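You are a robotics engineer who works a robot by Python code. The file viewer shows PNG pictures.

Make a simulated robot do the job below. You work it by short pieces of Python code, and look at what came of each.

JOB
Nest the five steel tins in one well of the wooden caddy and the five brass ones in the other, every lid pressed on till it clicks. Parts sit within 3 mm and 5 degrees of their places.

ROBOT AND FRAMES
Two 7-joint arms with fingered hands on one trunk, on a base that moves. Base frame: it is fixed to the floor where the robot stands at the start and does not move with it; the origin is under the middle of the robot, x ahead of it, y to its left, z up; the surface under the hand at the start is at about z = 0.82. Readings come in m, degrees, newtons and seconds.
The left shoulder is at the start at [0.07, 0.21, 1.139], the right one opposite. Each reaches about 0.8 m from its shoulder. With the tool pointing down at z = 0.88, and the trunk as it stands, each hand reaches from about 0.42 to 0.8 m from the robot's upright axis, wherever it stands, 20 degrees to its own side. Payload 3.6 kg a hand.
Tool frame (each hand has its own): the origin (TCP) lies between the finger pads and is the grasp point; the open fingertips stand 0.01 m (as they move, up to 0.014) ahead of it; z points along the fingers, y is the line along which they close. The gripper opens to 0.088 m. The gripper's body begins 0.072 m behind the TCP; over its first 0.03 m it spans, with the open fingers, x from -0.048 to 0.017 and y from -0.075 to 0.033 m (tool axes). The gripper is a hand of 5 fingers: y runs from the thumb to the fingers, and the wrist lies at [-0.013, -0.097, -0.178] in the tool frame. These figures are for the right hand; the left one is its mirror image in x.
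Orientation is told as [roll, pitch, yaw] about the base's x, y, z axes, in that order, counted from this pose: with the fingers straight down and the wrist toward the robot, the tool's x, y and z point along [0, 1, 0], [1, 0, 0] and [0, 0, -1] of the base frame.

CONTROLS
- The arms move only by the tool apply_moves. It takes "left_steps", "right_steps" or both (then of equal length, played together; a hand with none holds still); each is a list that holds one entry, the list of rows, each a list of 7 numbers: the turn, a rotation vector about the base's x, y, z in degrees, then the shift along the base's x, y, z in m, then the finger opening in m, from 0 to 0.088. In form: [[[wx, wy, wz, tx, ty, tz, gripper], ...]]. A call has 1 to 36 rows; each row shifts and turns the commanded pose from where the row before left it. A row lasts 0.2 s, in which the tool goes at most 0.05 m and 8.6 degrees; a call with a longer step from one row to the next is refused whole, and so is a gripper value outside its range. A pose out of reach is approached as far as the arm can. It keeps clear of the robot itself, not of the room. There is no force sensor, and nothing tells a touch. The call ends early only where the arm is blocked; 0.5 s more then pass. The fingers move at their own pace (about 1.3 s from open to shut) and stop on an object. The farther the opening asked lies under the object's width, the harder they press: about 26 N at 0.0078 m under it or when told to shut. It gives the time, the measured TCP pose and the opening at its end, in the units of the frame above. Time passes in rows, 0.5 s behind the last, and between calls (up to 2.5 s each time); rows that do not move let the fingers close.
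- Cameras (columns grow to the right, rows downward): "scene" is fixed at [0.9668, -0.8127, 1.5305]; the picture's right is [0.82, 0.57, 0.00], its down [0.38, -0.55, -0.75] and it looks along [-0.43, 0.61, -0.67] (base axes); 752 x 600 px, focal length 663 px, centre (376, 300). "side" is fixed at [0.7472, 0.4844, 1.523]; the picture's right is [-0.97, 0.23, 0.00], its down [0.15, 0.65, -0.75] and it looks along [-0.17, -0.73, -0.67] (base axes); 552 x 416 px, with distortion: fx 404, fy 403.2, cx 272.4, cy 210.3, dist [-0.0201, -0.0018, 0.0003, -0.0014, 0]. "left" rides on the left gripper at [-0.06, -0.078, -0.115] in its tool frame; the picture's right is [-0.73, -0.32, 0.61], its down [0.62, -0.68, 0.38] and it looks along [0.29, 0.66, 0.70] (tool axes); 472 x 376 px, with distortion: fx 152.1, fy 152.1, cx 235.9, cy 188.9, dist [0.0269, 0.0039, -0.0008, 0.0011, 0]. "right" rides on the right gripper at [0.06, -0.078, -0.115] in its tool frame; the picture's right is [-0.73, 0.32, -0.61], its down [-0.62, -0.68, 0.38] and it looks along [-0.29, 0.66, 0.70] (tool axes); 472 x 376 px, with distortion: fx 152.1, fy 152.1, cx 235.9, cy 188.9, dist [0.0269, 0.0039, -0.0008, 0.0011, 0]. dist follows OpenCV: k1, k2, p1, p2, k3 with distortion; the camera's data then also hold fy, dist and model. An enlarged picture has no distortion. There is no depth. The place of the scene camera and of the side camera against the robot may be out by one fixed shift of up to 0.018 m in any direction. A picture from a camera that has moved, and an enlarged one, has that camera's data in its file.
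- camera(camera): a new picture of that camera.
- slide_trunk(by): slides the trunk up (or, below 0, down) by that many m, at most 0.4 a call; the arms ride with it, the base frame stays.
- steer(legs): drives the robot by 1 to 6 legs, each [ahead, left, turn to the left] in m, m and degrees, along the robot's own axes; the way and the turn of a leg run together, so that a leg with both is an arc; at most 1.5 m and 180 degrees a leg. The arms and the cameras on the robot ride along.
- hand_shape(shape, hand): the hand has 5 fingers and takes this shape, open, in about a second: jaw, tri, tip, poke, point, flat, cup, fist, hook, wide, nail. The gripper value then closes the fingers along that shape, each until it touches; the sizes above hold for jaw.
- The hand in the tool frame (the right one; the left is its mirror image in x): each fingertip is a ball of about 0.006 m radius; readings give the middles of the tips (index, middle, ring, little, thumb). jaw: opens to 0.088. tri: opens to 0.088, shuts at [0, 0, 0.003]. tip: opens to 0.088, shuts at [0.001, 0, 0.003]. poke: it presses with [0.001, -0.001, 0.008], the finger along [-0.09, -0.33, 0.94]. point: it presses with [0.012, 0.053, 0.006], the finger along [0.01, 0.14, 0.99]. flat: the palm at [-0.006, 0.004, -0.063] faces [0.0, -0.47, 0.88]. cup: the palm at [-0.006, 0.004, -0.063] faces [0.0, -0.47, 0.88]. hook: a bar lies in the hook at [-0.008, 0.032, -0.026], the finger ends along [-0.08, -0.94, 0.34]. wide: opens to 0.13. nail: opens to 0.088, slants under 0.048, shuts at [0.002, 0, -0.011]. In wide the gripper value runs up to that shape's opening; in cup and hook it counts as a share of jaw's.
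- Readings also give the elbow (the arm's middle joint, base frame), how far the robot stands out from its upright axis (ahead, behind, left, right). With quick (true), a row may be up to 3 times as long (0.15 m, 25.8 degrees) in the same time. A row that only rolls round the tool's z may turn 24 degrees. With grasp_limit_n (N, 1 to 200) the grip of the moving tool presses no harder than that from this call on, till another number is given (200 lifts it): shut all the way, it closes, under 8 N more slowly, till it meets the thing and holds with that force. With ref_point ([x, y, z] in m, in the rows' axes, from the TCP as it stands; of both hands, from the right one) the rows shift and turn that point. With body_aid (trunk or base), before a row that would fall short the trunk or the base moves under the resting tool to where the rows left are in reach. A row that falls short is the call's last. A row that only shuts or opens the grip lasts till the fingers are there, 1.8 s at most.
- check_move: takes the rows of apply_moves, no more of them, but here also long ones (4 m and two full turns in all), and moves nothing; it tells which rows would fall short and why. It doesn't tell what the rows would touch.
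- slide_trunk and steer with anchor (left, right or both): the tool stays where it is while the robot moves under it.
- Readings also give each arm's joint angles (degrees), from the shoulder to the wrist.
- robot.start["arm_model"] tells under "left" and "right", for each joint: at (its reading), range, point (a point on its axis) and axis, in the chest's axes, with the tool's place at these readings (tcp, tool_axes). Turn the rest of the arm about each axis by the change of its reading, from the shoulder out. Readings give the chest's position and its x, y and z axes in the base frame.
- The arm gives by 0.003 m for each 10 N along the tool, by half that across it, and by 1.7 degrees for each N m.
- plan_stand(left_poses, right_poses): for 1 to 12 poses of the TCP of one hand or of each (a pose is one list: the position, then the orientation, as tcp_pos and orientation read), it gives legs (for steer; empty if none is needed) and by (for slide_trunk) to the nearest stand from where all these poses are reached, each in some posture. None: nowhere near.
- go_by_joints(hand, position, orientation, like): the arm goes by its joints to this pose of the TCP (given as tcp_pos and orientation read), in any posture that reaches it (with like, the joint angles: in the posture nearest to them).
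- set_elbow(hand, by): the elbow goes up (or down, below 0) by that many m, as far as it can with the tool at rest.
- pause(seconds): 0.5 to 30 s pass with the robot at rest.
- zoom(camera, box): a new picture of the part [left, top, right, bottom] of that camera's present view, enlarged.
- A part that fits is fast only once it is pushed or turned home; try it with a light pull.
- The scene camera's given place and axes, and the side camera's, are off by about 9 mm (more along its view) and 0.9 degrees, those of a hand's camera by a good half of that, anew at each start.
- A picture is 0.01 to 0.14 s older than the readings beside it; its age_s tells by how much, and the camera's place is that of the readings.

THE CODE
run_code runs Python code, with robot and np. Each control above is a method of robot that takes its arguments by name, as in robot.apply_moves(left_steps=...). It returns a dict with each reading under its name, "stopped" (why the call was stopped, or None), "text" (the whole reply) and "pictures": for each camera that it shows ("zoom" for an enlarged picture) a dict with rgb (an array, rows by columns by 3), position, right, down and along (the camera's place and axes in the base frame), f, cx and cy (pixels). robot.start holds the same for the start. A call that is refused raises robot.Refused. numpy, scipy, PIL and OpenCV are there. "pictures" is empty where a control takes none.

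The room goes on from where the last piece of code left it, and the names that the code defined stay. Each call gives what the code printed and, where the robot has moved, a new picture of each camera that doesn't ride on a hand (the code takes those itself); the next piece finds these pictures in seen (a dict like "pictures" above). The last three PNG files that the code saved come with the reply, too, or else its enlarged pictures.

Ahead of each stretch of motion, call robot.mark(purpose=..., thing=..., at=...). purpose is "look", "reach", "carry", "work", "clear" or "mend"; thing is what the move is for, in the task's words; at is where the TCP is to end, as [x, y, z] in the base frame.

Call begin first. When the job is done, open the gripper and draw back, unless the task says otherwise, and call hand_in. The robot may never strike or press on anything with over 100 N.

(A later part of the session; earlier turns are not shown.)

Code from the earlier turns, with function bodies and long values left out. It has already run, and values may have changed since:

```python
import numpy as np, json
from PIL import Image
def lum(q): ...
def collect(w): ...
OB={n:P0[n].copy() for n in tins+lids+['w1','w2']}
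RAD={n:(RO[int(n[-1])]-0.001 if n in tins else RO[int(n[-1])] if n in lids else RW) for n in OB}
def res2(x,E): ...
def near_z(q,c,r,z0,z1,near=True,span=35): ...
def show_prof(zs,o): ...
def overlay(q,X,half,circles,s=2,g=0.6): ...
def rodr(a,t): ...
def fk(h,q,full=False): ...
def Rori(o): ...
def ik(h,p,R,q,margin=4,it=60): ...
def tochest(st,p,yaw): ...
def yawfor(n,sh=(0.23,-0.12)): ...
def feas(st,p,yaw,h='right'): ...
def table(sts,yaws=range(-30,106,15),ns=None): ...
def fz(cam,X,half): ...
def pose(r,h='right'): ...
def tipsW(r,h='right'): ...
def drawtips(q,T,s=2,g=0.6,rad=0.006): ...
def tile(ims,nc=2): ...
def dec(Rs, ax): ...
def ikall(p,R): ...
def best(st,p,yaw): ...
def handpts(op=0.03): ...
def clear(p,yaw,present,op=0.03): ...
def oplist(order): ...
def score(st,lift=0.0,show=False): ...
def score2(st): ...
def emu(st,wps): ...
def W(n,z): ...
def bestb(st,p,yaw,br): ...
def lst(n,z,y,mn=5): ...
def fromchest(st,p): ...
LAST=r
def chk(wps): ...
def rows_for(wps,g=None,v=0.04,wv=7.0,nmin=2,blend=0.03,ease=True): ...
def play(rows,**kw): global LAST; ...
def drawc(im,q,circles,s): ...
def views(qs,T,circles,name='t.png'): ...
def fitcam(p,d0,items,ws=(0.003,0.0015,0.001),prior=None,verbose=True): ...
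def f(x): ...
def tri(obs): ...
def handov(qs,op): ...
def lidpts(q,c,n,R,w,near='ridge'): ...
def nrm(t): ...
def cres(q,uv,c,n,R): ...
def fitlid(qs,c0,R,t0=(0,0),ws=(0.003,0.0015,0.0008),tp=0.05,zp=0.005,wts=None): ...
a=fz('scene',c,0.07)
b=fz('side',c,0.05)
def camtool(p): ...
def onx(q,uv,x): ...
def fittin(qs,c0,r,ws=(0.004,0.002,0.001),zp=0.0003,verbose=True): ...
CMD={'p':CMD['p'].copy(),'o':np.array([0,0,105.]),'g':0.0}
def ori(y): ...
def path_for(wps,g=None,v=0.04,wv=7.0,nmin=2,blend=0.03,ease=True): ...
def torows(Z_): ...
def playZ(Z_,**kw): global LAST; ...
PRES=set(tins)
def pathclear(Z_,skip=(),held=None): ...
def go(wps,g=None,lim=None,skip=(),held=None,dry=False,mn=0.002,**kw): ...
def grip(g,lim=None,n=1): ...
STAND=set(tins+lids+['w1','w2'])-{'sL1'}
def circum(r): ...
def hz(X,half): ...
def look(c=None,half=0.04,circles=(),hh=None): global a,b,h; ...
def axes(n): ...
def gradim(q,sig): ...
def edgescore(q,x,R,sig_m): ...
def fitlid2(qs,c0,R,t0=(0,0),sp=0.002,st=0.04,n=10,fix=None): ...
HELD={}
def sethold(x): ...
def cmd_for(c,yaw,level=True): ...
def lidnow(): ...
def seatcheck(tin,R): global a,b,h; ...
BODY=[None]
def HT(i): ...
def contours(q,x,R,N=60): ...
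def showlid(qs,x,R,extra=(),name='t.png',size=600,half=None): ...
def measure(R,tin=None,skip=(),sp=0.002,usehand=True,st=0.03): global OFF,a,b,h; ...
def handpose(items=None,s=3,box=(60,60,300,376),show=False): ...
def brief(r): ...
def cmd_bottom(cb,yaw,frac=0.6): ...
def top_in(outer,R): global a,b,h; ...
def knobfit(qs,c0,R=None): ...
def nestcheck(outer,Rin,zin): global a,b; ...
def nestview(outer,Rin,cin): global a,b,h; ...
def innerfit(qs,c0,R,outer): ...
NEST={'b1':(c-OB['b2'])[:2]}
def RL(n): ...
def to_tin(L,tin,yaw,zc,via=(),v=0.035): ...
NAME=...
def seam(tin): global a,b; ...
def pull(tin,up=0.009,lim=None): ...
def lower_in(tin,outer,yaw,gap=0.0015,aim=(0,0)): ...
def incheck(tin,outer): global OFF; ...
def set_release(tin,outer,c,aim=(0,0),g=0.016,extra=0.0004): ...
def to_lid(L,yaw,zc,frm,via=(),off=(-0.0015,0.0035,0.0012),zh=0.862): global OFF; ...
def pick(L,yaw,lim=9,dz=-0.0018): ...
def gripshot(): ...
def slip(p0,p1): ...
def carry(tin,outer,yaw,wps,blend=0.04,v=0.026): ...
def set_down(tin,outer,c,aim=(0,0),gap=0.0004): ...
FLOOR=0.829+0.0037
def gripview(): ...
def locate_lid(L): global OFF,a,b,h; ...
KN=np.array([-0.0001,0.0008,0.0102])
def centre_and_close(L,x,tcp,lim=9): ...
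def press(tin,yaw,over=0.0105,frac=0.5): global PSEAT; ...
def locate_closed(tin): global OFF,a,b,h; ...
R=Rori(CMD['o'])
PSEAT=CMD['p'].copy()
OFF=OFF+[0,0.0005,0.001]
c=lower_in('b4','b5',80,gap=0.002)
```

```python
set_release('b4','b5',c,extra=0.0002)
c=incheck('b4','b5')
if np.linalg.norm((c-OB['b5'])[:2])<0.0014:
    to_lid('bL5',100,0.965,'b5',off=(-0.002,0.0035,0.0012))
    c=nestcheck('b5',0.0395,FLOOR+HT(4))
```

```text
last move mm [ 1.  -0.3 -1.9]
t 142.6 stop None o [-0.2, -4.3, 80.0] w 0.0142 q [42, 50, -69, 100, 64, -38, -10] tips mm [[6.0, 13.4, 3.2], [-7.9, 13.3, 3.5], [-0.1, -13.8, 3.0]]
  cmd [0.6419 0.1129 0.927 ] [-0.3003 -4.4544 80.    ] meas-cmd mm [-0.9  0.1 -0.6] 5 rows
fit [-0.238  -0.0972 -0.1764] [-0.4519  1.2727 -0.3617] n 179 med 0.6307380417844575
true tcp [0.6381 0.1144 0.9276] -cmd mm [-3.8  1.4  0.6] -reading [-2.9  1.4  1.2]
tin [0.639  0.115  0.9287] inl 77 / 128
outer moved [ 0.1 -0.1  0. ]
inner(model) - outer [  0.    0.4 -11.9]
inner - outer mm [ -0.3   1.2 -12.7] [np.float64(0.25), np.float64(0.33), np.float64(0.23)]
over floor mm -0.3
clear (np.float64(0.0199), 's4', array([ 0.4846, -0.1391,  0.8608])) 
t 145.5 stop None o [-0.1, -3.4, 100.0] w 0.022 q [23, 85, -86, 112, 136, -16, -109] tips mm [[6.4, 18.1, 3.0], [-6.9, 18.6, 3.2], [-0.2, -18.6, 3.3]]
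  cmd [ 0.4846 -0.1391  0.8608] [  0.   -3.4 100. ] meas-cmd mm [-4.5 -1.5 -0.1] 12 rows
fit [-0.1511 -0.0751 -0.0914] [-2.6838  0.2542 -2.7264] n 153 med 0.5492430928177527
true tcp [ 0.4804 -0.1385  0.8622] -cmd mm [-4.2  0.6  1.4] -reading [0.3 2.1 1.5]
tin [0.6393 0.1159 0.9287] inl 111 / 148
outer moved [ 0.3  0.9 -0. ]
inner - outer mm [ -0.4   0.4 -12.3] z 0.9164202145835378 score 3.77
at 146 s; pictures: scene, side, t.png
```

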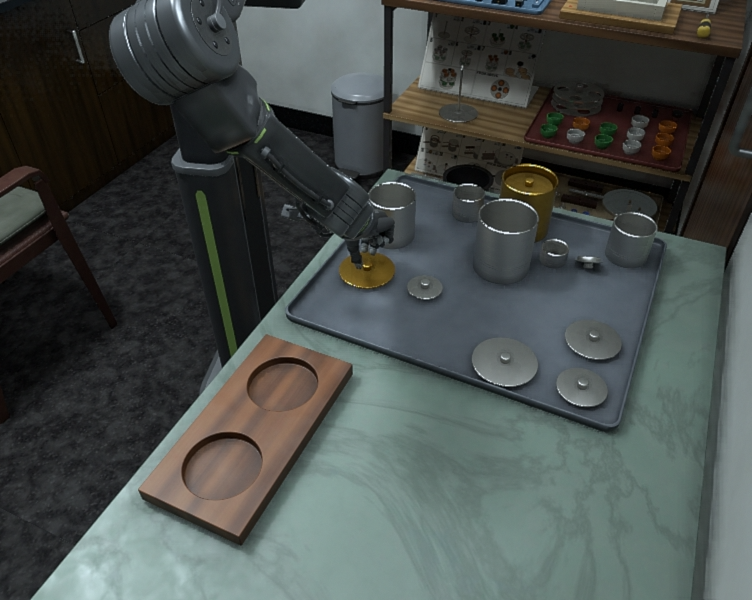

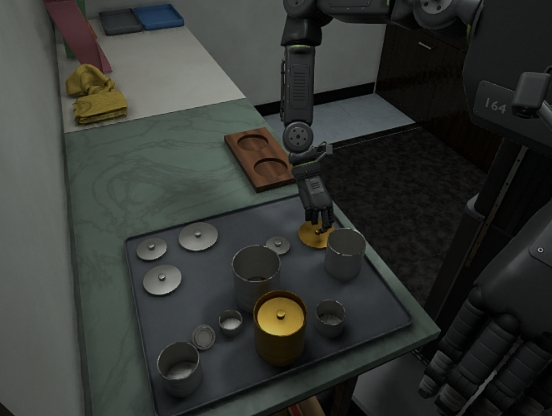

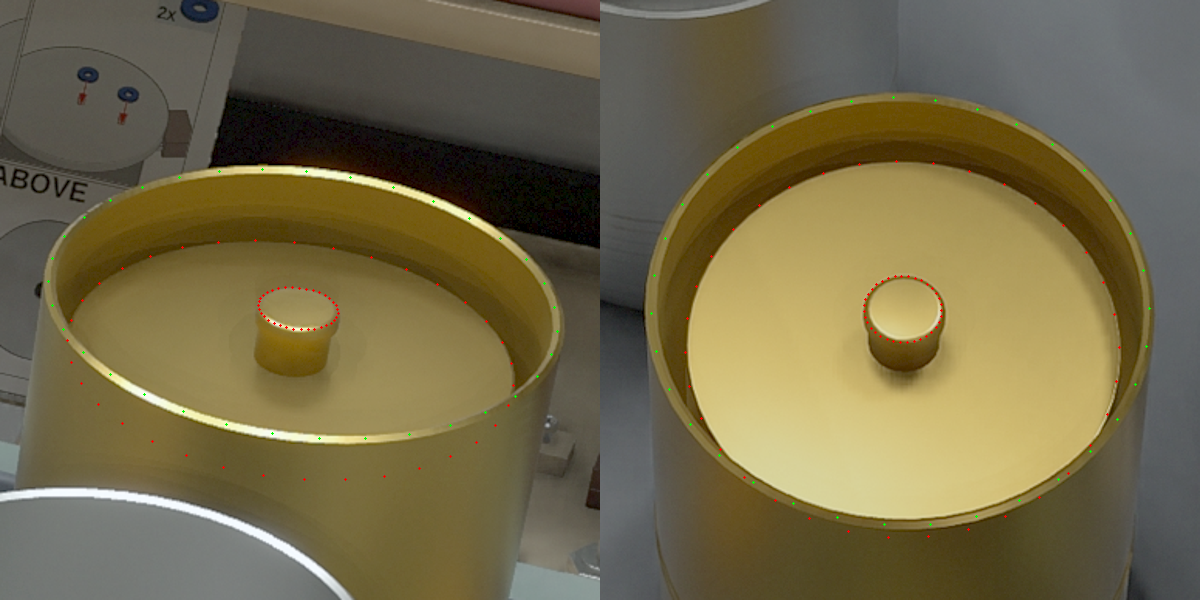

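```python
NEST['b4']=(c-OB['b5'])[:2]
KN=np.array([-0.0002,0.0010,0.0100])
def centre_and_close(L,x,tcp,lim=11,loc=None):
    loc=loc or locate_lid
    R=Rori(CMD['o']); e=R.T@(x[:3]-tcp)-KN; print('err tool mm',np.round(e*1000,1))
    for _ in range(2):
        if abs(e[0])>0.0011 or abs(e[1])>0.0016 or e[2]>0.0005 or e[2]<-0.0008:
            playZ(path_for([(CMD['p']+R@e,CMD['o'])],v=0.003))
            x,tcp=loc(L); e=R.T@(x[:3]-tcp)-KN; print('err tool mm',np.round(e*1000,1))
    grip(0.0,lim=lim); cc=circum(LAST); print('circum',cc); gripview()
    HELD['c']=KN+[0,0,0.0005]; HELD['n']=Rori(CMD['o']).T@np.array([0,0,1.]); STAND.discard(L)
    assert 0.003<LAST['right_width']<0.012 and 9.8<cc[1]<13.2 and abs(cc[0][0])<2.6, 'grip doubtful'
def pick(L,yaw,lim=11):
    o=ori(yaw); p=np.r_[OB[L][:2],0.8351]-Rori(o)@KN-OFF
    go([(np.r_[p[:2],CMD['p'][2]-0.004],o),(p,o)],g=[0.022,0.017],v=0.010,blend=0.003)
    x,tcp=locate_lid(L); centre_and_close(L,x,tcp,lim); BODY[0]=None
OFF=OFF+[0.0007,0.0007,0]
pick('bL5',100)
```

```text
clear (np.float64(0.0214), 's4', array([ 0.4854, -0.1384,  0.8588])) 
t 146.6 stop None o [0.0, -3.4, 100.0] w 0.0165 q [22, 82, -85, 108, 138, -17, -111] tips mm [[6.8, 13.9, 3.0], [-7.3, 14.7, 3.7], [0.4, -14.9, 2.1]]
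  cmd [ 0.4862 -0.1377  0.8436] [  0.   -3.4 100. ] meas-cmd mm [-1.3 -0.8  1.3] 4 rows
fit [-0.3004  0.0076 -0.0096] [1.6692 1.7794 0.0007] n 112 med 0.41833175908992526
true tcp [ 0.4845 -0.1361  0.8456] -cmd mm [-1.7  1.6  2. ] -reading [-0.4  2.4  0.7]
lid [ 0.483  -0.1342  0.8352] tilt deg [-0.2  0.4] scores [np.float64(0.76), np.float64(0.45), np.float64(0.58)] runner-up d mm [np.float64(0.0), np.float64(0.0), np.float64(0.0)]
lid moved [ 0.4  0.6 -0.3] in tool [ 1.1  1.5 10.5]
err tool mm [1.3 0.6 0.5]
t 147.2 stop None o [-0.1, -3.4, 99.9] w 0.0167 q [22, 82, -85, 109, 138, -16, -111] tips mm [[6.8, 13.9, 3.0], [-7.3, 14.7, 3.7], [-1.8, -15.0, 2.0]]
  cmd [ 0.4848 -0.1373  0.8432] [  0.   -3.4 100. ] meas-cmd mm [-1.4 -1.5  0.4] 2 rows
fit [-0.3021  0.1767  0.1002] [ 0.8047  1.2251 -0.4112] n 108 med 0.4851783709726036
true tcp [ 0.4836 -0.1361  0.8454] -cmd mm [-1.2  1.3  2.2] -reading [0.2 2.7 1.8]
lid [ 0.483  -0.1342  0.8352] tilt deg [-0.1  0.3] scores [np.float64(0.76), np.float64(0.46), np.float64(0.58)] runner-up d mm [np.float64(0.0), np.float64(0.0), np.float64(0.0)]
lid moved [-0.  -0.  -0.3] in tool [ 0.2  1.3 10.3]
err tool mm [0.5 0.3 0.3]
t 148.2 stop None o [0.0, -3.2, 99.9] w 0.0021 q [22, 82, -86, 109, 137, -16, -110] tips mm [[7.9, 9.1, 3.8], [-7.2, 12.5, 3.5], [-1.6, -10.9, 4.2]]
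  cmd [ 0.4848 -0.1373  0.8432] [  0.   -3.4 100. ] meas-cmd mm [-2.3 -1.8  1.2] 1 rows
circum (array([-1.8,  1.4]), np.float64(12.3))
Traceback (most recent call last):
  File "code81", line 19, in <module>
    pick('bL5',100)
    ~~~~^^^^^^^^^^^
  File "code81", line 17, in pick
    x,tcp=locate_lid(L); centre_and_close(L,x,tcp,lim); BODY[0]=None
                         ~~~~~~~~~~~~~~~~^^^^^^^^^^^^^
  File "code81", line 13, in centre_and_close
    assert 0.003<LAST['right_width']<0.012 and 9.8<cc[1]<13.2 and abs(cc[0][0])<2.6, 'grip doubtful'
           ^^^^^^^^^^^^^^^^^^^^^^^^^^^^^^^^^^^^^^^^^^^^^^^^^^^^^^^^^^^^^^^^^^^^^^^^
AssertionError: grip doubtful
at 148 s; pictures: scene, side, t2.png
```

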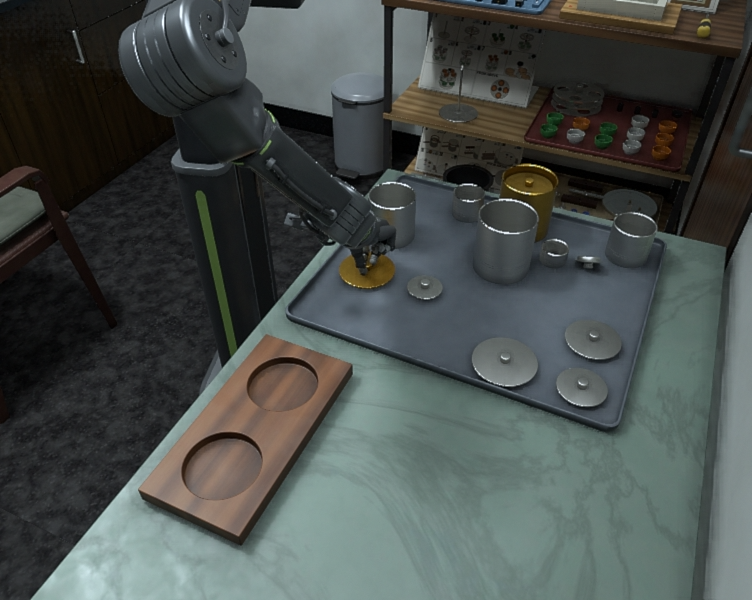

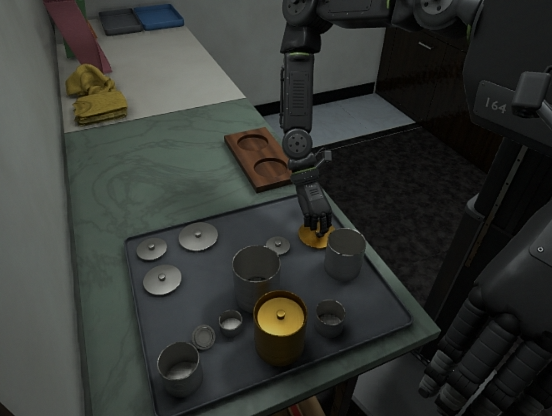

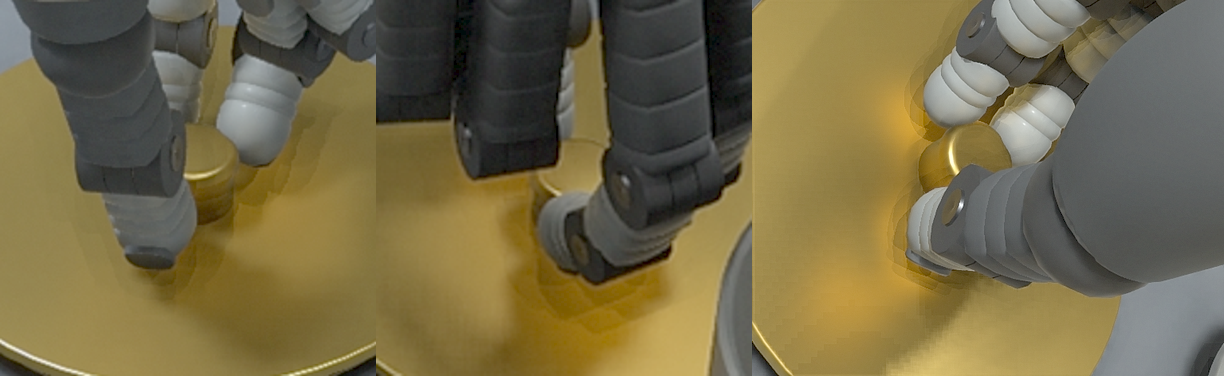

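```python
BODY[0]=None
robot.mark(purpose='carry',thing='largest brass lid onto its tin',at=[float(v) for v in W('b5',0.94)])
playZ(path_for([(CMD['p']+[0,0,0.008],CMD['o'])],v=0.003)); print(circum(LAST)); gripview()
x=measure(0.0455); 
Image.open('t.png').resize((1200,400)).save('t.png')
```

```text
t 149.5 stop None o [0.0, -3.4, 100.0] w 0.0031 q [22, 83, -85, 110, 136, -16, -109] tips mm [[8.6, 8.0, 4.0], [-7.0, 10.4, 3.0], [-1.1, -10.3, 2.7]]
  cmd [ 0.4848 -0.1373  0.8512] [  0.   -3.4 100. ] meas-cmd mm [-2.2 -0.2 -1.7] 5 rows
(array([-0.4,  1.1]), np.float64(11.4))
fit [-0.2466  0.0138 -0.0153] [-1.8886  0.2861  1.1057] n 111 med 0.38180666900994487
true tcp [ 0.4822 -0.1358  0.8515] -cmd mm [-2.5  1.6  0.4] -reading [-0.4  1.7  2. ]
lid [ 0.4824 -0.1333  0.8405] tilt deg [-1.2  0.6] scores [np.float64(0.79), np.float64(0.43), np.float64(0.65)] runner-up d mm [np.float64(0.0), np.float64(0.0), np.float64(0.0)]
lid in tool mm [-0.6  1.7 11.2] change [-0.4  0.7  0.7]
at 150 s; pictures: scene, side, t2.png, t.png
```

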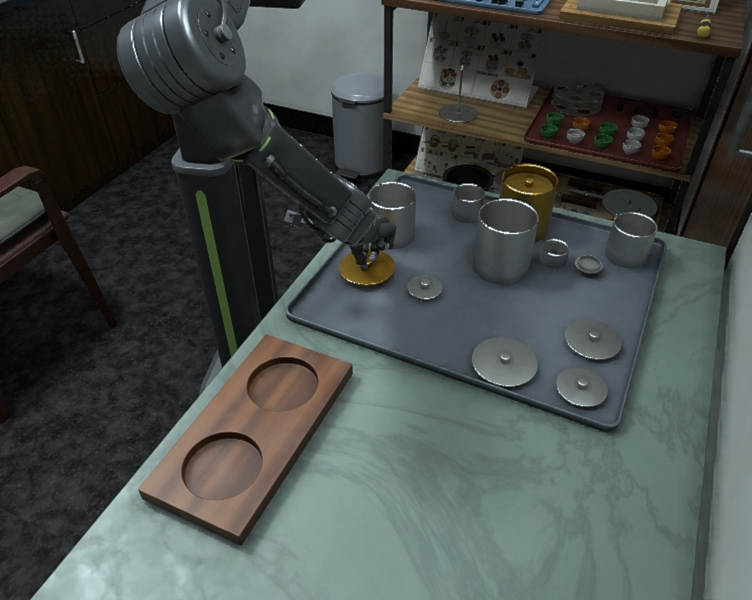

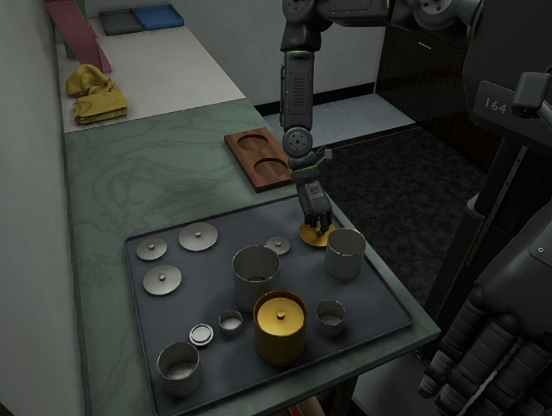

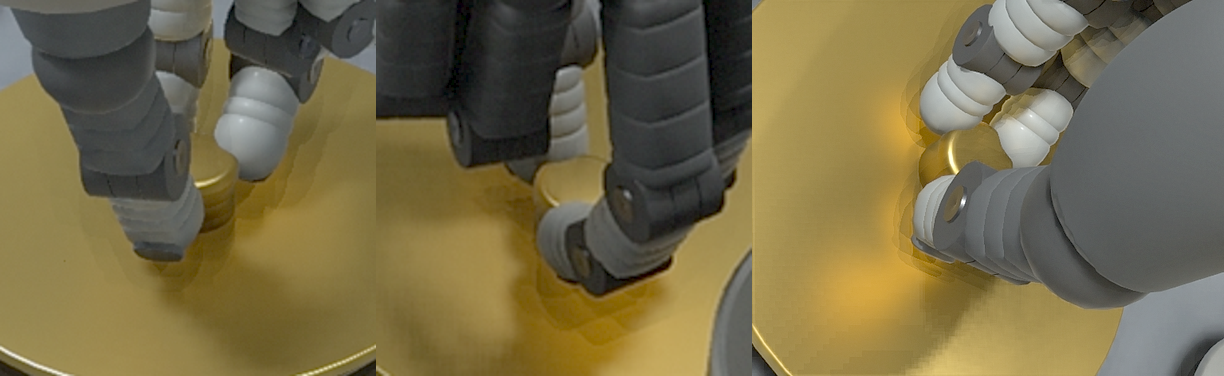

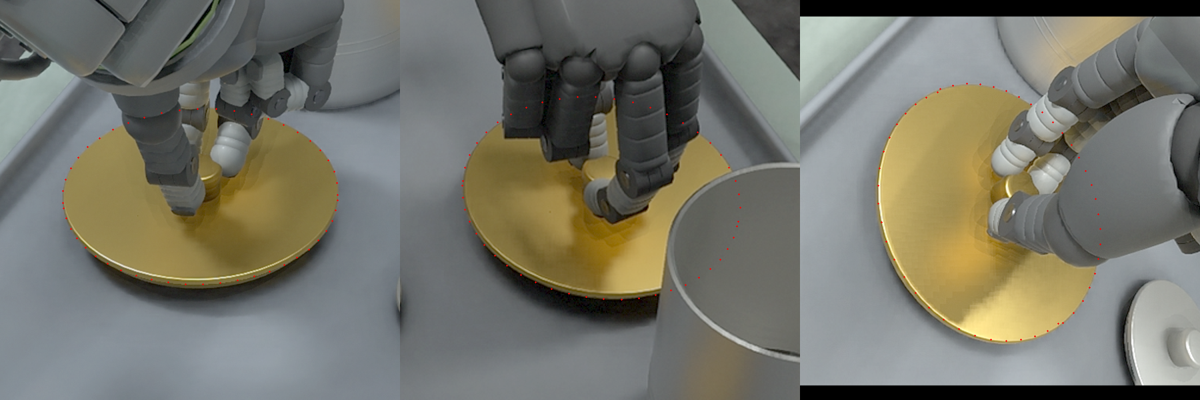

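```python
OFF=np.array([-0.0035,0.002,0.001])
x=to_tin('bL5','b5',80,0.968)
Image.open('t.png').resize((1350,450)).save('t.png')
```

```text
clear (np.float64(0.0227), 's4', array([ 0.4848, -0.1373,  0.8512])) (np.float64(0.0213), 's5', array([0.6216, 0.0792, 0.968 ]))
t 152.8 stop None o [1.5, -4.1, 79.9] w 0.0037 q [45, 51, -69, 102, 68, -40, -10] tips mm [[8.0, 6.5, 3.5], [-6.8, 11.2, 4.2], [-1.1, -10.3, 2.7]]
  cmd [0.642  0.1115 0.9517] [ 1.0609 -4.2047 80.    ] meas-cmd mm [-3.2  0.3  0.2] 14 rows
fit [-0.0159 -0.2175 -0.0264] [-1.5935  0.6544  1.1262] n 205 med 0.5709469627791558
true tcp [0.6384 0.1136 0.9511] -cmd mm [-3.5  2.1 -0.6] -reading [-0.4  1.8 -0.8]
lid [0.6392 0.116  0.9406] tilt deg [ 1.4 -1. ] scores [np.float64(0.76), np.float64(0.71), np.float64(0.54)] runner-up d mm [np.float64(0.0), np.float64(0.8), np.float64(0.8)]
lid in tool mm [-0.5  1.7 10.6] change [ 0.1 -0.1 -0.6]
top - tin mm [-0.1  0.  11.9] bottom - tin [-0.3  0.2  3.9]
at 153 s; pictures: scene, side, t.png
```

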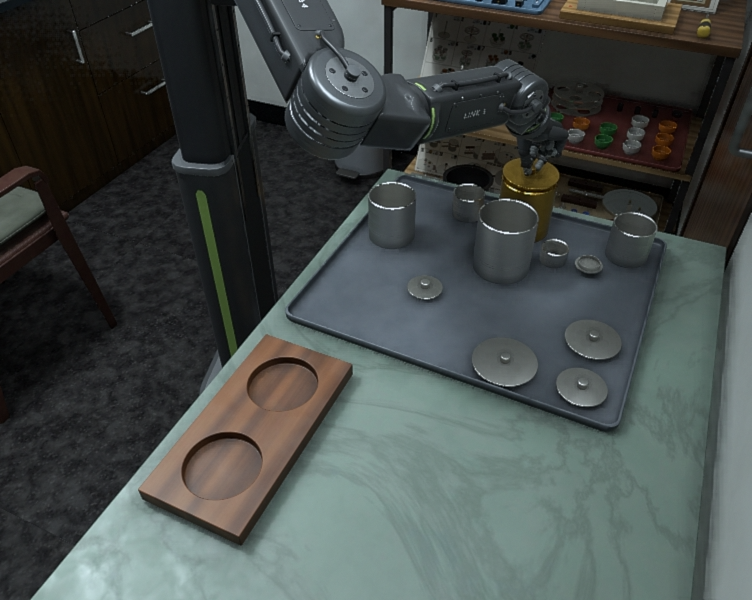

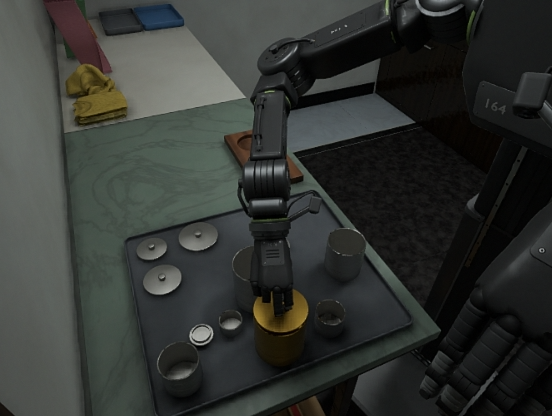

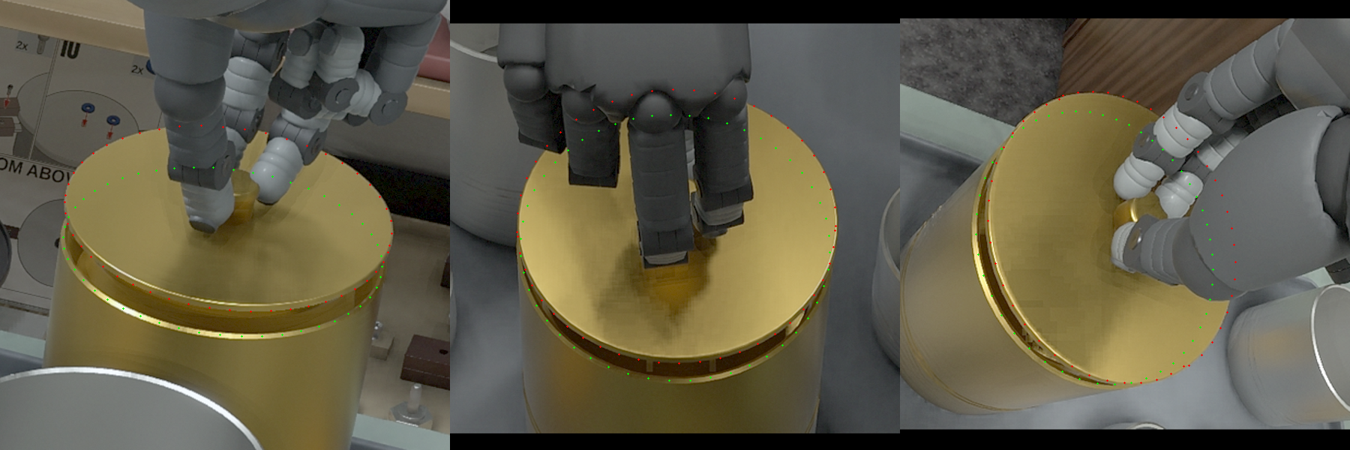

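```python
OFF=OFF+[0,0,0.0007]
press('b5',80,frac=0.8)
Image.open('t2.png').resize((1260,420)).save('t2.png')
x=pull('b5',up=0.008,lim=13); print(circum(LAST))
Image.open('t.png').resize((1350,450)).save('t.png')
```

```text
t 154.9 stop None o [-0.3, -3.5, 79.9] w 0.005 q [44, 50, -70, 101, 65, -39, -9] tips mm [[8.1, 7.6, 3.6], [-8.1, 10.7, 3.5], [-1.8, -9.5, 2.4]]
  cmd [0.6419 0.1116 0.9306] [-0.2049 -3.5852 80.    ] meas-cmd mm [-1.7  0.4 10.1] 9 rows
t 156.5 stop None o [-0.1, -3.4, 80.1] w 0.0022 q [45, 51, -69, 103, 65, -40, -8] tips mm [[7.2, 8.9, 3.4], [-8.5, 11.5, 3.9], [-1.1, -7.7, 2.4]]
  cmd [0.6419 0.1116 0.9491] [-0.2049 -3.5852 80.    ] meas-cmd mm [-1.1  0.1 -2.2] 6 rows
fit [-0.0039 -0.1568 -0.2051] [-0.6006  1.5008  0.6993] n 206 med 0.6233854004150338
true tcp [0.6392 0.113  0.9478] -cmd mm [-2.7  1.4 -1.2] -reading [-1.6  1.3  0.9]
lid [0.6409 0.1158 0.9364] tilt deg [-0.2  0.9] scores [np.float64(0.91), np.float64(1.08), np.float64(1.07)] runner-up d mm [np.float64(0.0), np.float64(0.0), np.float64(0.1)]
lid in tool mm [-1.1  2.3 11.7] change [-0.6  0.6  1.6]
(array([-1.8,  3. ]), np.float64(10.8))
at 157 s; pictures: scene, side, t2.png, t.png
```

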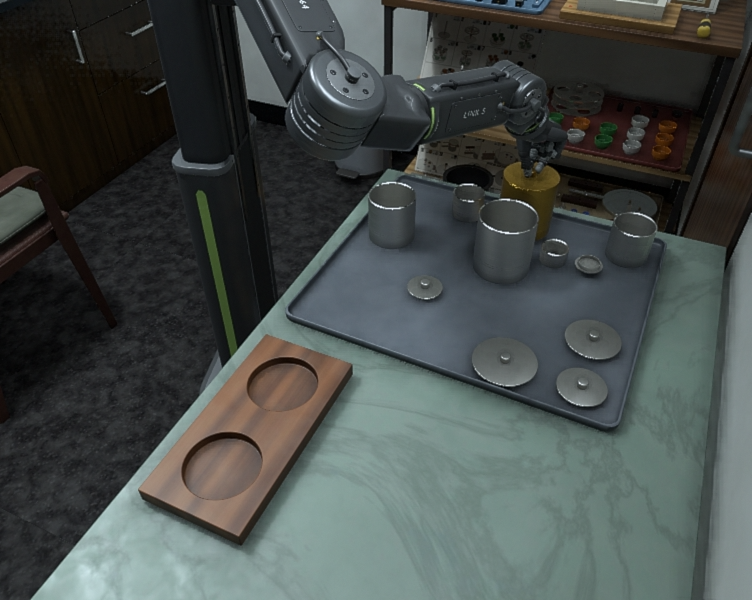

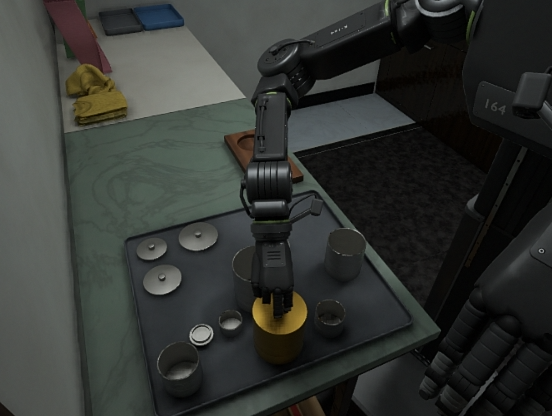

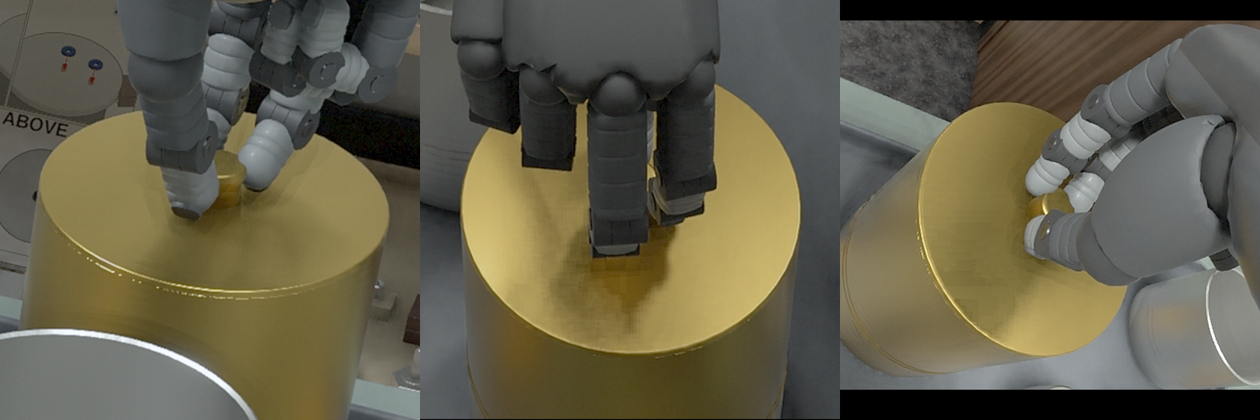

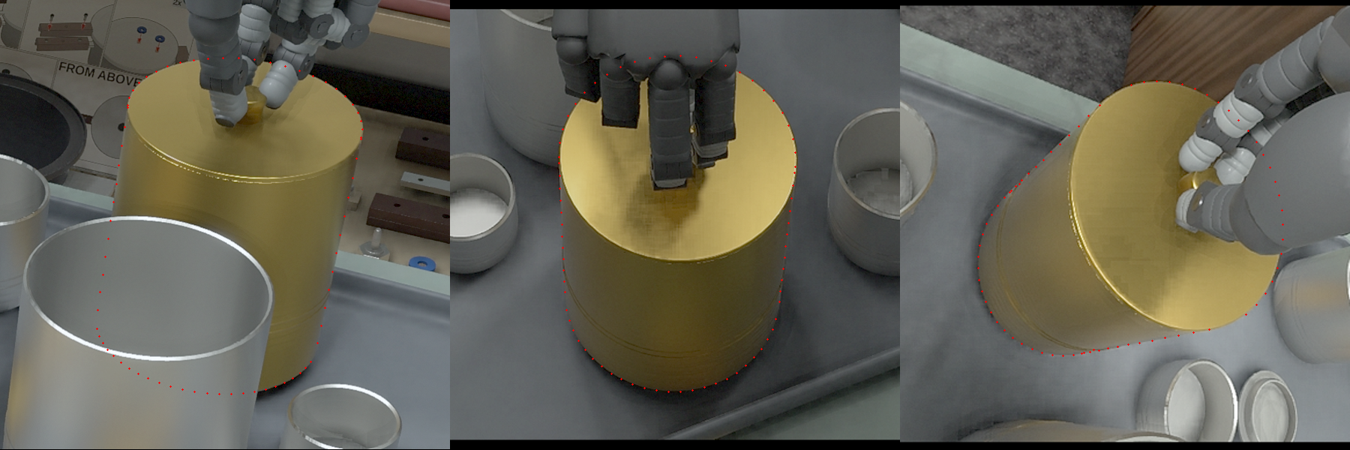

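```python
def regrip(tin,lim=13):
    global PSEAT
    robot.mark(purpose='mend',thing='grip the knob of the '+NAME[tin]+' lower',at=[float(v) for v in PSEAT])
    x=lidnow(); dz=x[2]-(OB[tin][2]+0.0018); n=nrm(x[3:]); sh=-n[:2]*HT(int(tin[1]))*0.6
    Z_=path_for([(CMD['p']+[sh[0],sh[1],-dz-0.0018],np.array([0,-3.2,CMD['o'][2]]))],v=0.003); Zr=np.array([Z_[-1]]*2); Zr[1,6]=0.016
    playZ(np.vstack([Z_,Zr]))
    x,tcp=locate_closed(tin); centre_and_close(tin,x,tcp,lim,loc=locate_closed)
    PSEAT=CMD['p'].copy(); return pull(tin,up=0.008)
KN=np.array([-0.0002,0.0012,0.0103])
x=regrip('b5'); print(circum(LAST))
Image.open('t.png').resize((1350,450)).save('t.png')
```

```text
t 159.4 stop None o [0.0, -3.4, 80.1] w 0.016 q [44, 51, -69, 102, 65, -40, -9] tips mm [[7.0, 14.1, 4.3], [-7.4, 14.3, 3.1], [-0.1, -15.3, 2.1]]
  cmd [0.6421 0.1106 0.9414] [ 0.  -3.2 80. ] meas-cmd mm [-2.7  0.9 -0.1] 7 rows
fit [ 0.002  -0.1737 -0.2052] [ 0.6878 -1.7988 -1.1781] n 202 med 0.6099534499419469
true tcp [0.6388 0.1128 0.9424] -cmd mm [-3.3  2.2  1. ] -reading [-0.6  1.3  1.1]
lid [0.6409 0.1154 0.9307] tilt deg [0.3 0.2] scores [np.float64(0.71), np.float64(0.94), np.float64(1.0)] runner-up d mm [np.float64(0.0), np.float64(0.0), np.float64(0.0)]
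moved [ 1.6 -0.6 -0.5] in tool [-1.6  2.1 11.8]
err tool mm [-1.4  1.   1.5]
t 160.2 stop None o [0.0, -3.4, 80.0] w 0.0159 q [46, 51, -71, 101, 66, -39, -9] tips mm [[7.0, 14.1, 4.3], [-7.4, 14.3, 3.1], [0.3, -14.7, 3.0]]
  cmd [0.6437 0.1114 0.94  ] [ 0.  -3.2 80. ] meas-cmd mm [-2.7 -0.5  0.4] 2 rows
fit [-0.1362 -0.1027 -0.2195] [ 0.0445  0.9154 -0.6037] n 196 med 0.5825908233238479
true tcp [0.6406 0.1129 0.9412] -cmd mm [-3.1  1.5  1.2] -reading [-0.4  2.   0.8]
lid [0.6408 0.1152 0.9307] tilt deg [0.2 0.2] scores [np.float64(0.68), np.float64(0.9), np.float64(1.0)] runner-up d mm [np.float64(0.0), np.float64(0.0), np.float64(0.0)]
moved [-0.1 -0.1 -0.5] in tool [ 0.2  1.6 10.6]
err tool mm [0.4 0.5 0.3]
t 161.9 stop None o [0.0, -3.4, 80.1] w 0.0082 q [45, 51, -71, 102, 66, -39, -9] tips mm [[6.9, 8.6, 4.2], [-7.1, 10.3, 2.5], [-0.2, -10.7, 1.8]]
  cmd [0.6437 0.1114 0.94  ] [ 0.  -3.2 80. ] meas-cmd mm [-2.7 -0.9  0.1] 1 rows
circum (array([-1.2,  0.6]), np.float64(11.4))
t 164.0 stop None o [0.1, -3.3, 80.0] w 0.0063 q [46, 51, -71, 103, 66, -40, -8] tips mm [[6.9, 8.0, 3.1], [-7.7, 10.6, 4.3], [-0.2, -10.7, 1.8]]
  cmd [0.6437 0.1114 0.948 ] [ 0.  -3.2 80. ] meas-cmd mm [-3.3 -0.3  0.4] 4 rows
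fit [-0.0475 -0.0592 -0.1407] [-0.6146 -0.1264 -0.2225] n 209 med 0.6645284408310276
true tcp [0.64   0.1129 0.9491] -cmd mm [-3.7  1.5  1.2] -reading [-0.4  1.8  0.7]
lid [0.6409 0.1148 0.9378] tilt deg [0.7 1.5] scores [np.float64(0.78), np.float64(1.12), np.float64(0.98)] runner-up d mm [np.float64(0.1), np.float64(0.1), np.float64(0.2)]
lid in tool mm [-0.5  1.3 11.4] change [-0.3  0.1  1.3]
(array([-1.9,  0.7]), np.float64(11.5))
at 164 s; pictures: scene, side, t2.png, t.png
```

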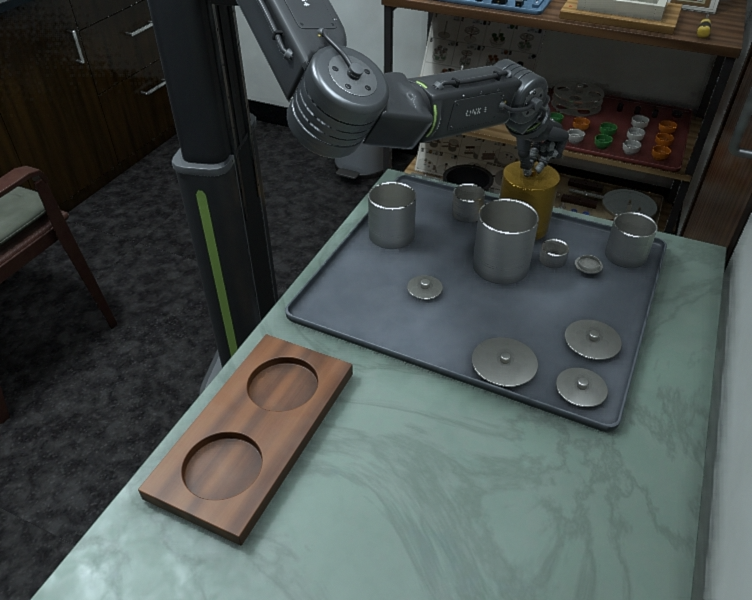

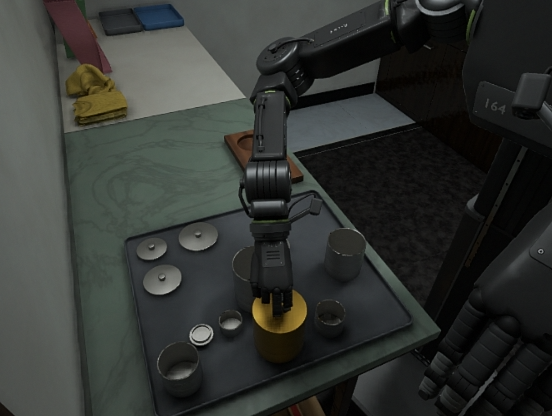

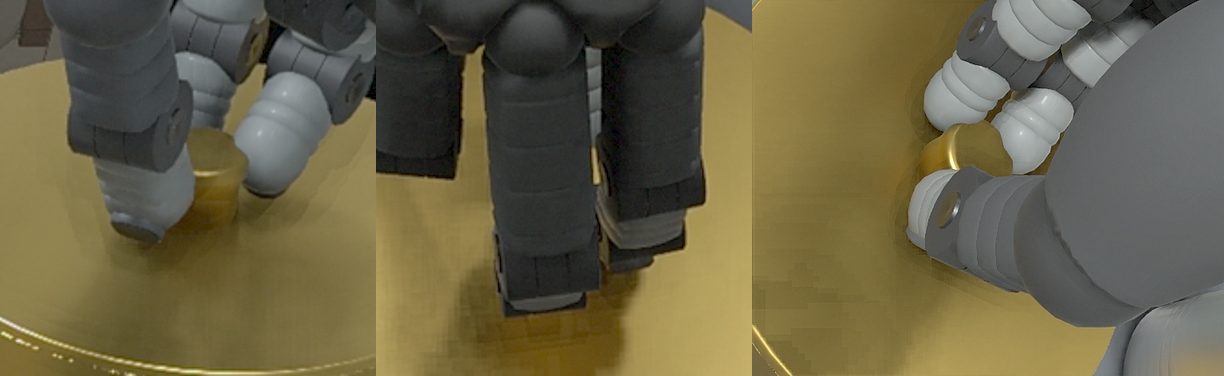

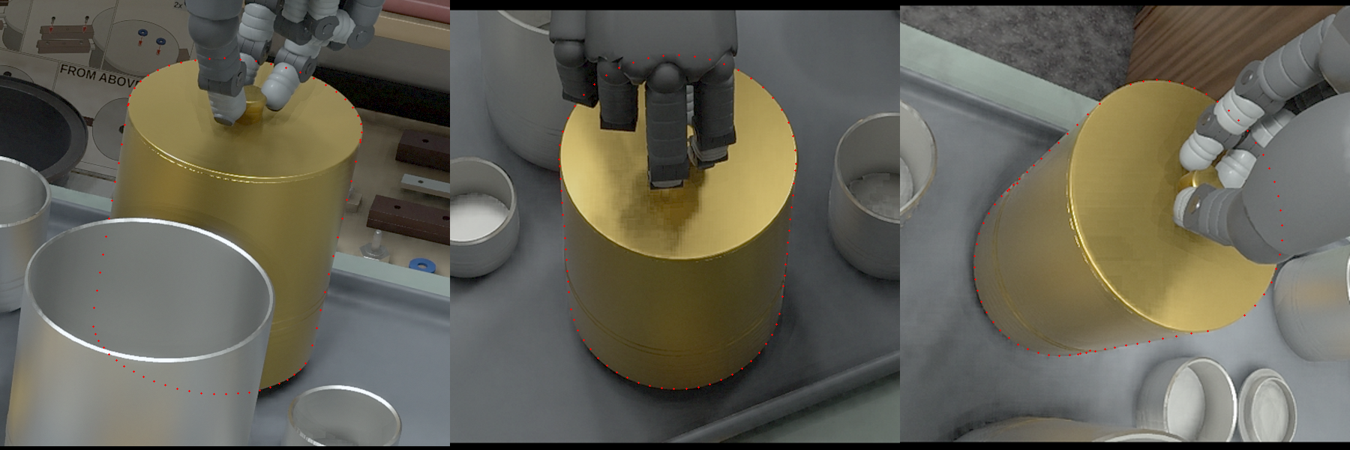

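```python
STAND.discard('b5'); PRES.discard('b5')
p,o=cmd_for(OB['w2']+[0,0,HT(5)+0.007],35); print(p,o); s=CMD['p']
wp=[(np.r_[s[:2],1.062],CMD['o']),(np.array([0.61,-0.13,1.058]),np.r_[o[:2],65]),(np.r_[p[:2]+[0.002,0.02],0.985],o),(p,o)]
Z_=go(wp,blend=[0.03,0.06,0.015],held=(0.0455,HT(5)+0.013),v=0.026,dry=True)
print(np.round(np.linalg.norm(np.diff(Z_[:,:3],2,axis=0),axis=1)/0.04,2))
```

```text
[ 0.5566 -0.5423  0.9648] [-0.416  -4.8226 35.    ]
clear (np.float64(0.0481), 's5', array([0.6437, 0.1114, 0.948 ])) (np.float64(0.0159), 's5', array([ 0.6168, -0.0817,  1.0586]))
NOT MOVED: every row is in reach 32 rows
[0.32 0.16 0.   0.12 0.57 0.29 0.   0.   0.   0.   0.   0.01 0.02 0.02 0.02 0.02 0.01 0.   0.   0.   0.   0.   0.   0.   0.   0.   0.   0.   0.07 0.28 0.32]
at 164 s; pictures: scene, side
```

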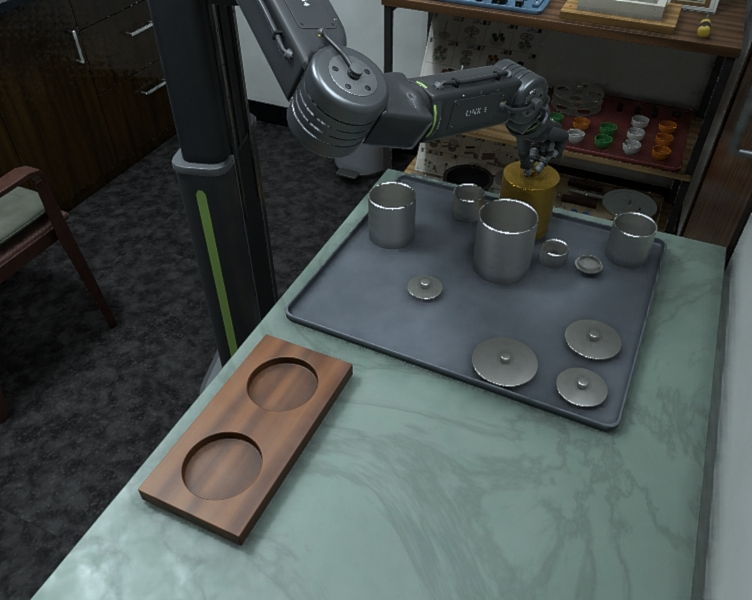

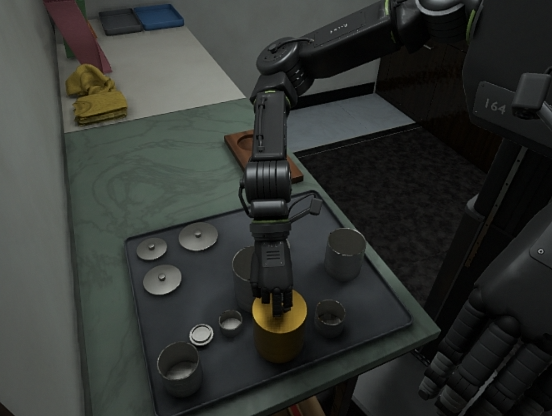

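```python
def track(Z_,q0=None,show=3):
    q=np.array(LAST['right_joint angles'] if q0 is None else q0,float); st=(0.143,0.028,25.35,LAST['chest position'][2]); out=[]
    Rz=rodr(np.array([0,0,1.]),np.radians(st[2])); Zi=np.concatenate([np.linspace(a,b,3,endpoint=False) for a,b in zip(Z_[:-1],Z_[1:])]+[Z_[-1:]])
    for k,z in enumerate(Zi):
        q,e=ik('right',Rz.T@(z[:3]-[st[0],st[1],st[3]]),Rz.T@Rori(z[3:6]),q,margin=2)
        if k%3==0: out.append(np.r_[q,e*1000])
    out=np.array(out); print('max joint step per row',np.round(abs(np.diff(out[:,:7],axis=0)).max(0)),'max err',out[:,7].max().round(1))
    if show: print(np.round(out[::show]).astype(int))
    return out
_=track(Z_)
for yw,ym in [(0,30),(-20,10),(45,80)]:
    p2,o2=cmd_for(OB['w2']+[0,0,HT(5)+0.007],yw)
    Z2=path_for([(np.r_[s[:2],1.062],CMD['o']),(np.array([0.63,-0.13,1.058]),np.r_[o[:2],ym]),(np.r_[p2[:2]+[0.002,0.02],0.985],o2),(p2,o2)],blend=[0.03,0.06,0.015],v=0.026); print(yw,ym); _=track(Z2,show=8)
```

```text
max joint step per row [ 5.  6.  6.  8.  9.  4. 10.] max err 0.2
[[  46   51  -71  101   67  -40   -9    0]
 [  50   53  -69  107   69  -46   -6    0]
 [  54   61  -65  116   74  -51   -2    0]
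 [  49   77  -64  124   77  -42   -3    0]
 [  44   94  -67  128   86  -30  -12    0]
 [  44  107  -76  127  108  -20  -35    0]
 [  57  115  -94  123  128  -21  -61    0]
 [  69  121 -106  114  138  -28  -76    0]
 [  77  125 -114  103  144  -35  -85    0]
 [  85  126 -120   88  148  -43  -92    0]
 [  94  123 -127   68  152  -52  -98    0]]
0 30
max joint step per row [4. 5. 5. 6. 5. 3. 8.] max err 0.2
[[  46   51  -71  101   67  -40   -9    0]
 [  49   71  -63  125   62  -47   17    0]
 [  42  109  -78  136   25  -28   70    0]
 [  59  125 -109  117    9   -4   80    0]
 [  76  123 -129   83   11   17   79    0]]
-20 10
max joint step per row [5. 5. 4. 5. 6. 4. 9.] max err 0.2
[[  46   51  -71  101   67  -40   -9    0]
 [  49   70  -63  126   56  -50   25    0]
 [  36  102  -69  142   21  -52   90    0]
 [  44  122  -99  128   -5  -27  116    0]
 [  70  124 -125   95  -18   -6  124    0]]
45 80
max joint step per row [8. 5. 7. 8. 7. 4. 9.] max err 0.2
[[  46   51  -71  101   67  -40   -9    0]
 [  51   71  -64  118   83  -46  -13    0]
 [  46  105  -76  117  133  -33  -71    0]
 [  63  117 -108   96  161  -42 -105    0]
 [ 102  114 -141   50  162  -65 -113    0]]
at 164 s; pictures: none, as the robot has not moved
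```

```python
robot.mark(purpose='carry',thing='nested brass tins into the far well of the caddy',at=[float(v) for v in p-[0,0,0.021]])
playZ(Z_); print(circum(LAST))
OFF=np.array(LAST['right_tcp_pos'])-CMD['p']+[-0.001,0.004,0.0015]
x=measure(0.0455,'w2',usehand=False,sp=0.003,st=0.04)
```

```text
t 171.8 stop None o [-0.2, -4.6, 34.9] w 0.0071 q [112, 126, -128, 60, 135, -60, -94] tips mm [[7.5, 6.4, 3.4], [-9.5, 9.1, 2.6], [1.4, -8.2, 2.9]]
  cmd [ 0.5566 -0.5423  0.9648] [-0.416  -4.8226 35.    ] meas-cmd mm [-2.  -0.9 -0.1] 32 rows
(array([-1.9,  1.8]), np.float64(10.5))
lid [ 0.5558 -0.5377  0.9533] tilt deg [0.6 1.7] scores [np.float64(1.26), np.float64(1.51)] runner-up d mm [np.float64(0.0), np.float64(0.1), np.float64(0.1)]
lid in tool mm [ 0.1  1.6 13.1] change [0.6 0.3 1.7]
top - tin mm [  0.7   2.3 107.6] bottom - tin [-0.3 -0.8  5.6]
at 172 s; pictures: scene, side, t.png
```

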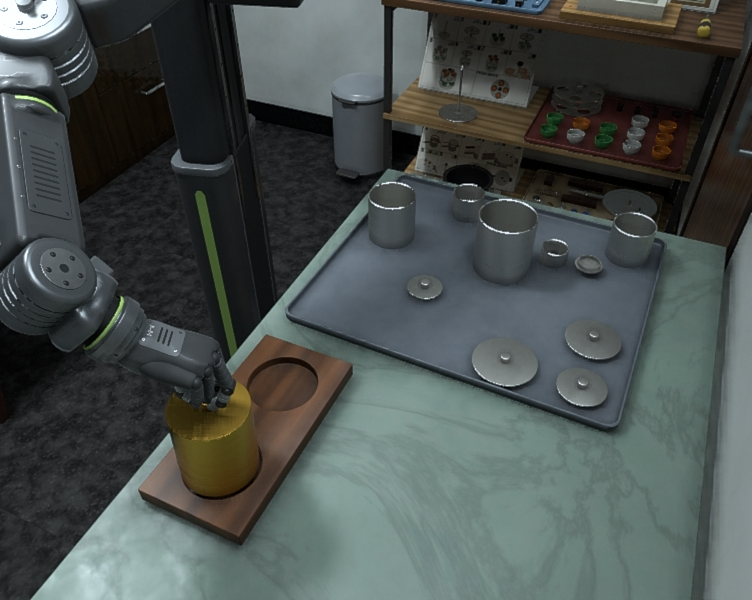

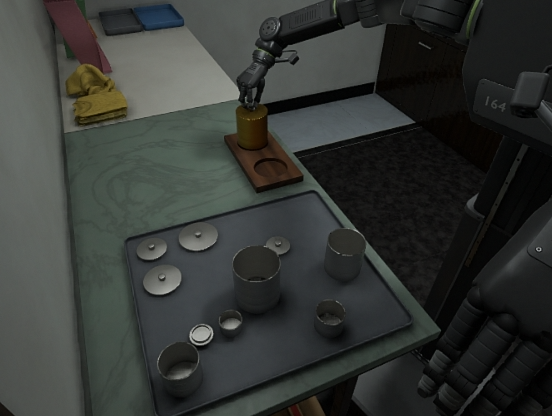

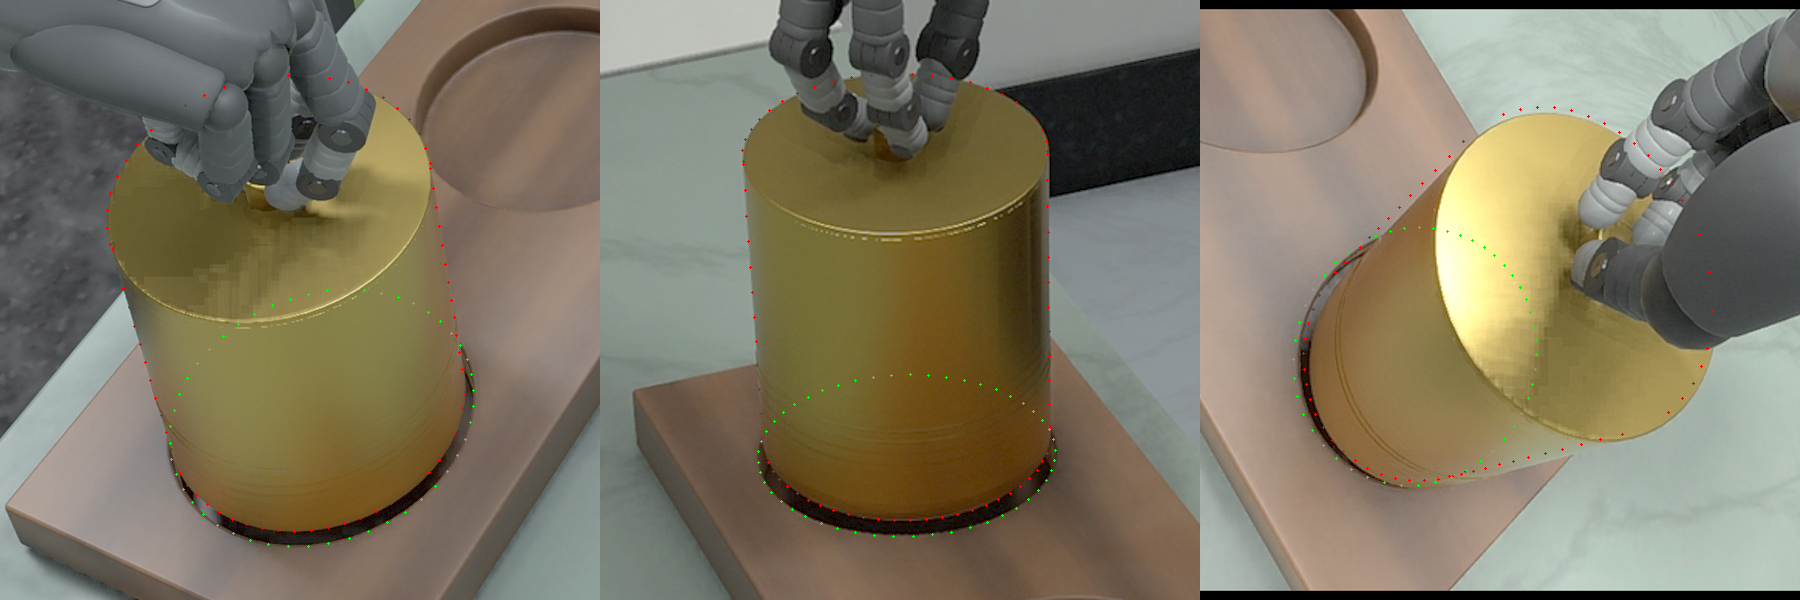

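```python
WFLOOR=0.832+0.0012
p,o=cmd_bottom(W('w2',WFLOOR-0.0005),35,frac=0.6)
playZ(path_for([(np.r_[p[:2],CMD['p'][2]-0.002],o),(p,o)],v=0.004,blend=0.002))
def wellfit(w,sp=0.002):
    global a,b
    c=np.r_[OB[w][:2],WFLOOR+HT(5)]; cc=c-[0,0,0.05]; BODY[0]=HT(5)-0.0125
    a=fz('scene',cc,0.11); b=fz('side',cc,0.11)
    x=fitlid2([a,b],c,0.0455,sp=sp,st=0.02,n=5); print('top - well',np.round((x[:3]-c)*1000,1),'foot',np.round((x[:3]-HT(5)*nrm(x[3:])-np.r_[OB[w][:2],WFLOOR])*1000,1))
    showlid([a,b],x,0.0455,[(OB[w],RAD[w])],half=0.062,size=560); return x
x=wellfit('w2')
```

```text
t 173.9 stop None o [0.3, -5.9, 35.0] w 0.0 q [118, 126, -130, 55, 133, -64, -95] tips mm [[7.2, 3.5, 3.5], [-8.4, 4.3, 3.0], [-0.3, 0.0, -0.1]]
  cmd [ 0.5562 -0.5436  0.9463] [ 0.2377 -5.7094 35.    ] meas-cmd mm [-1.7  0.2  8.3] 7 rows
lid [ 0.5544 -0.5404  0.9341] tilt deg [-1.1  0.9] scores [np.float64(1.24), np.float64(1.17)] runner-up d mm [np.float64(0.1), np.float64(0.1), np.float64(0.8)]
top - well [-0.7 -0.5 -1.2] foot [ 1.1 -2.1 -1.1]
at 174 s; pictures: scene, side, t.png
```

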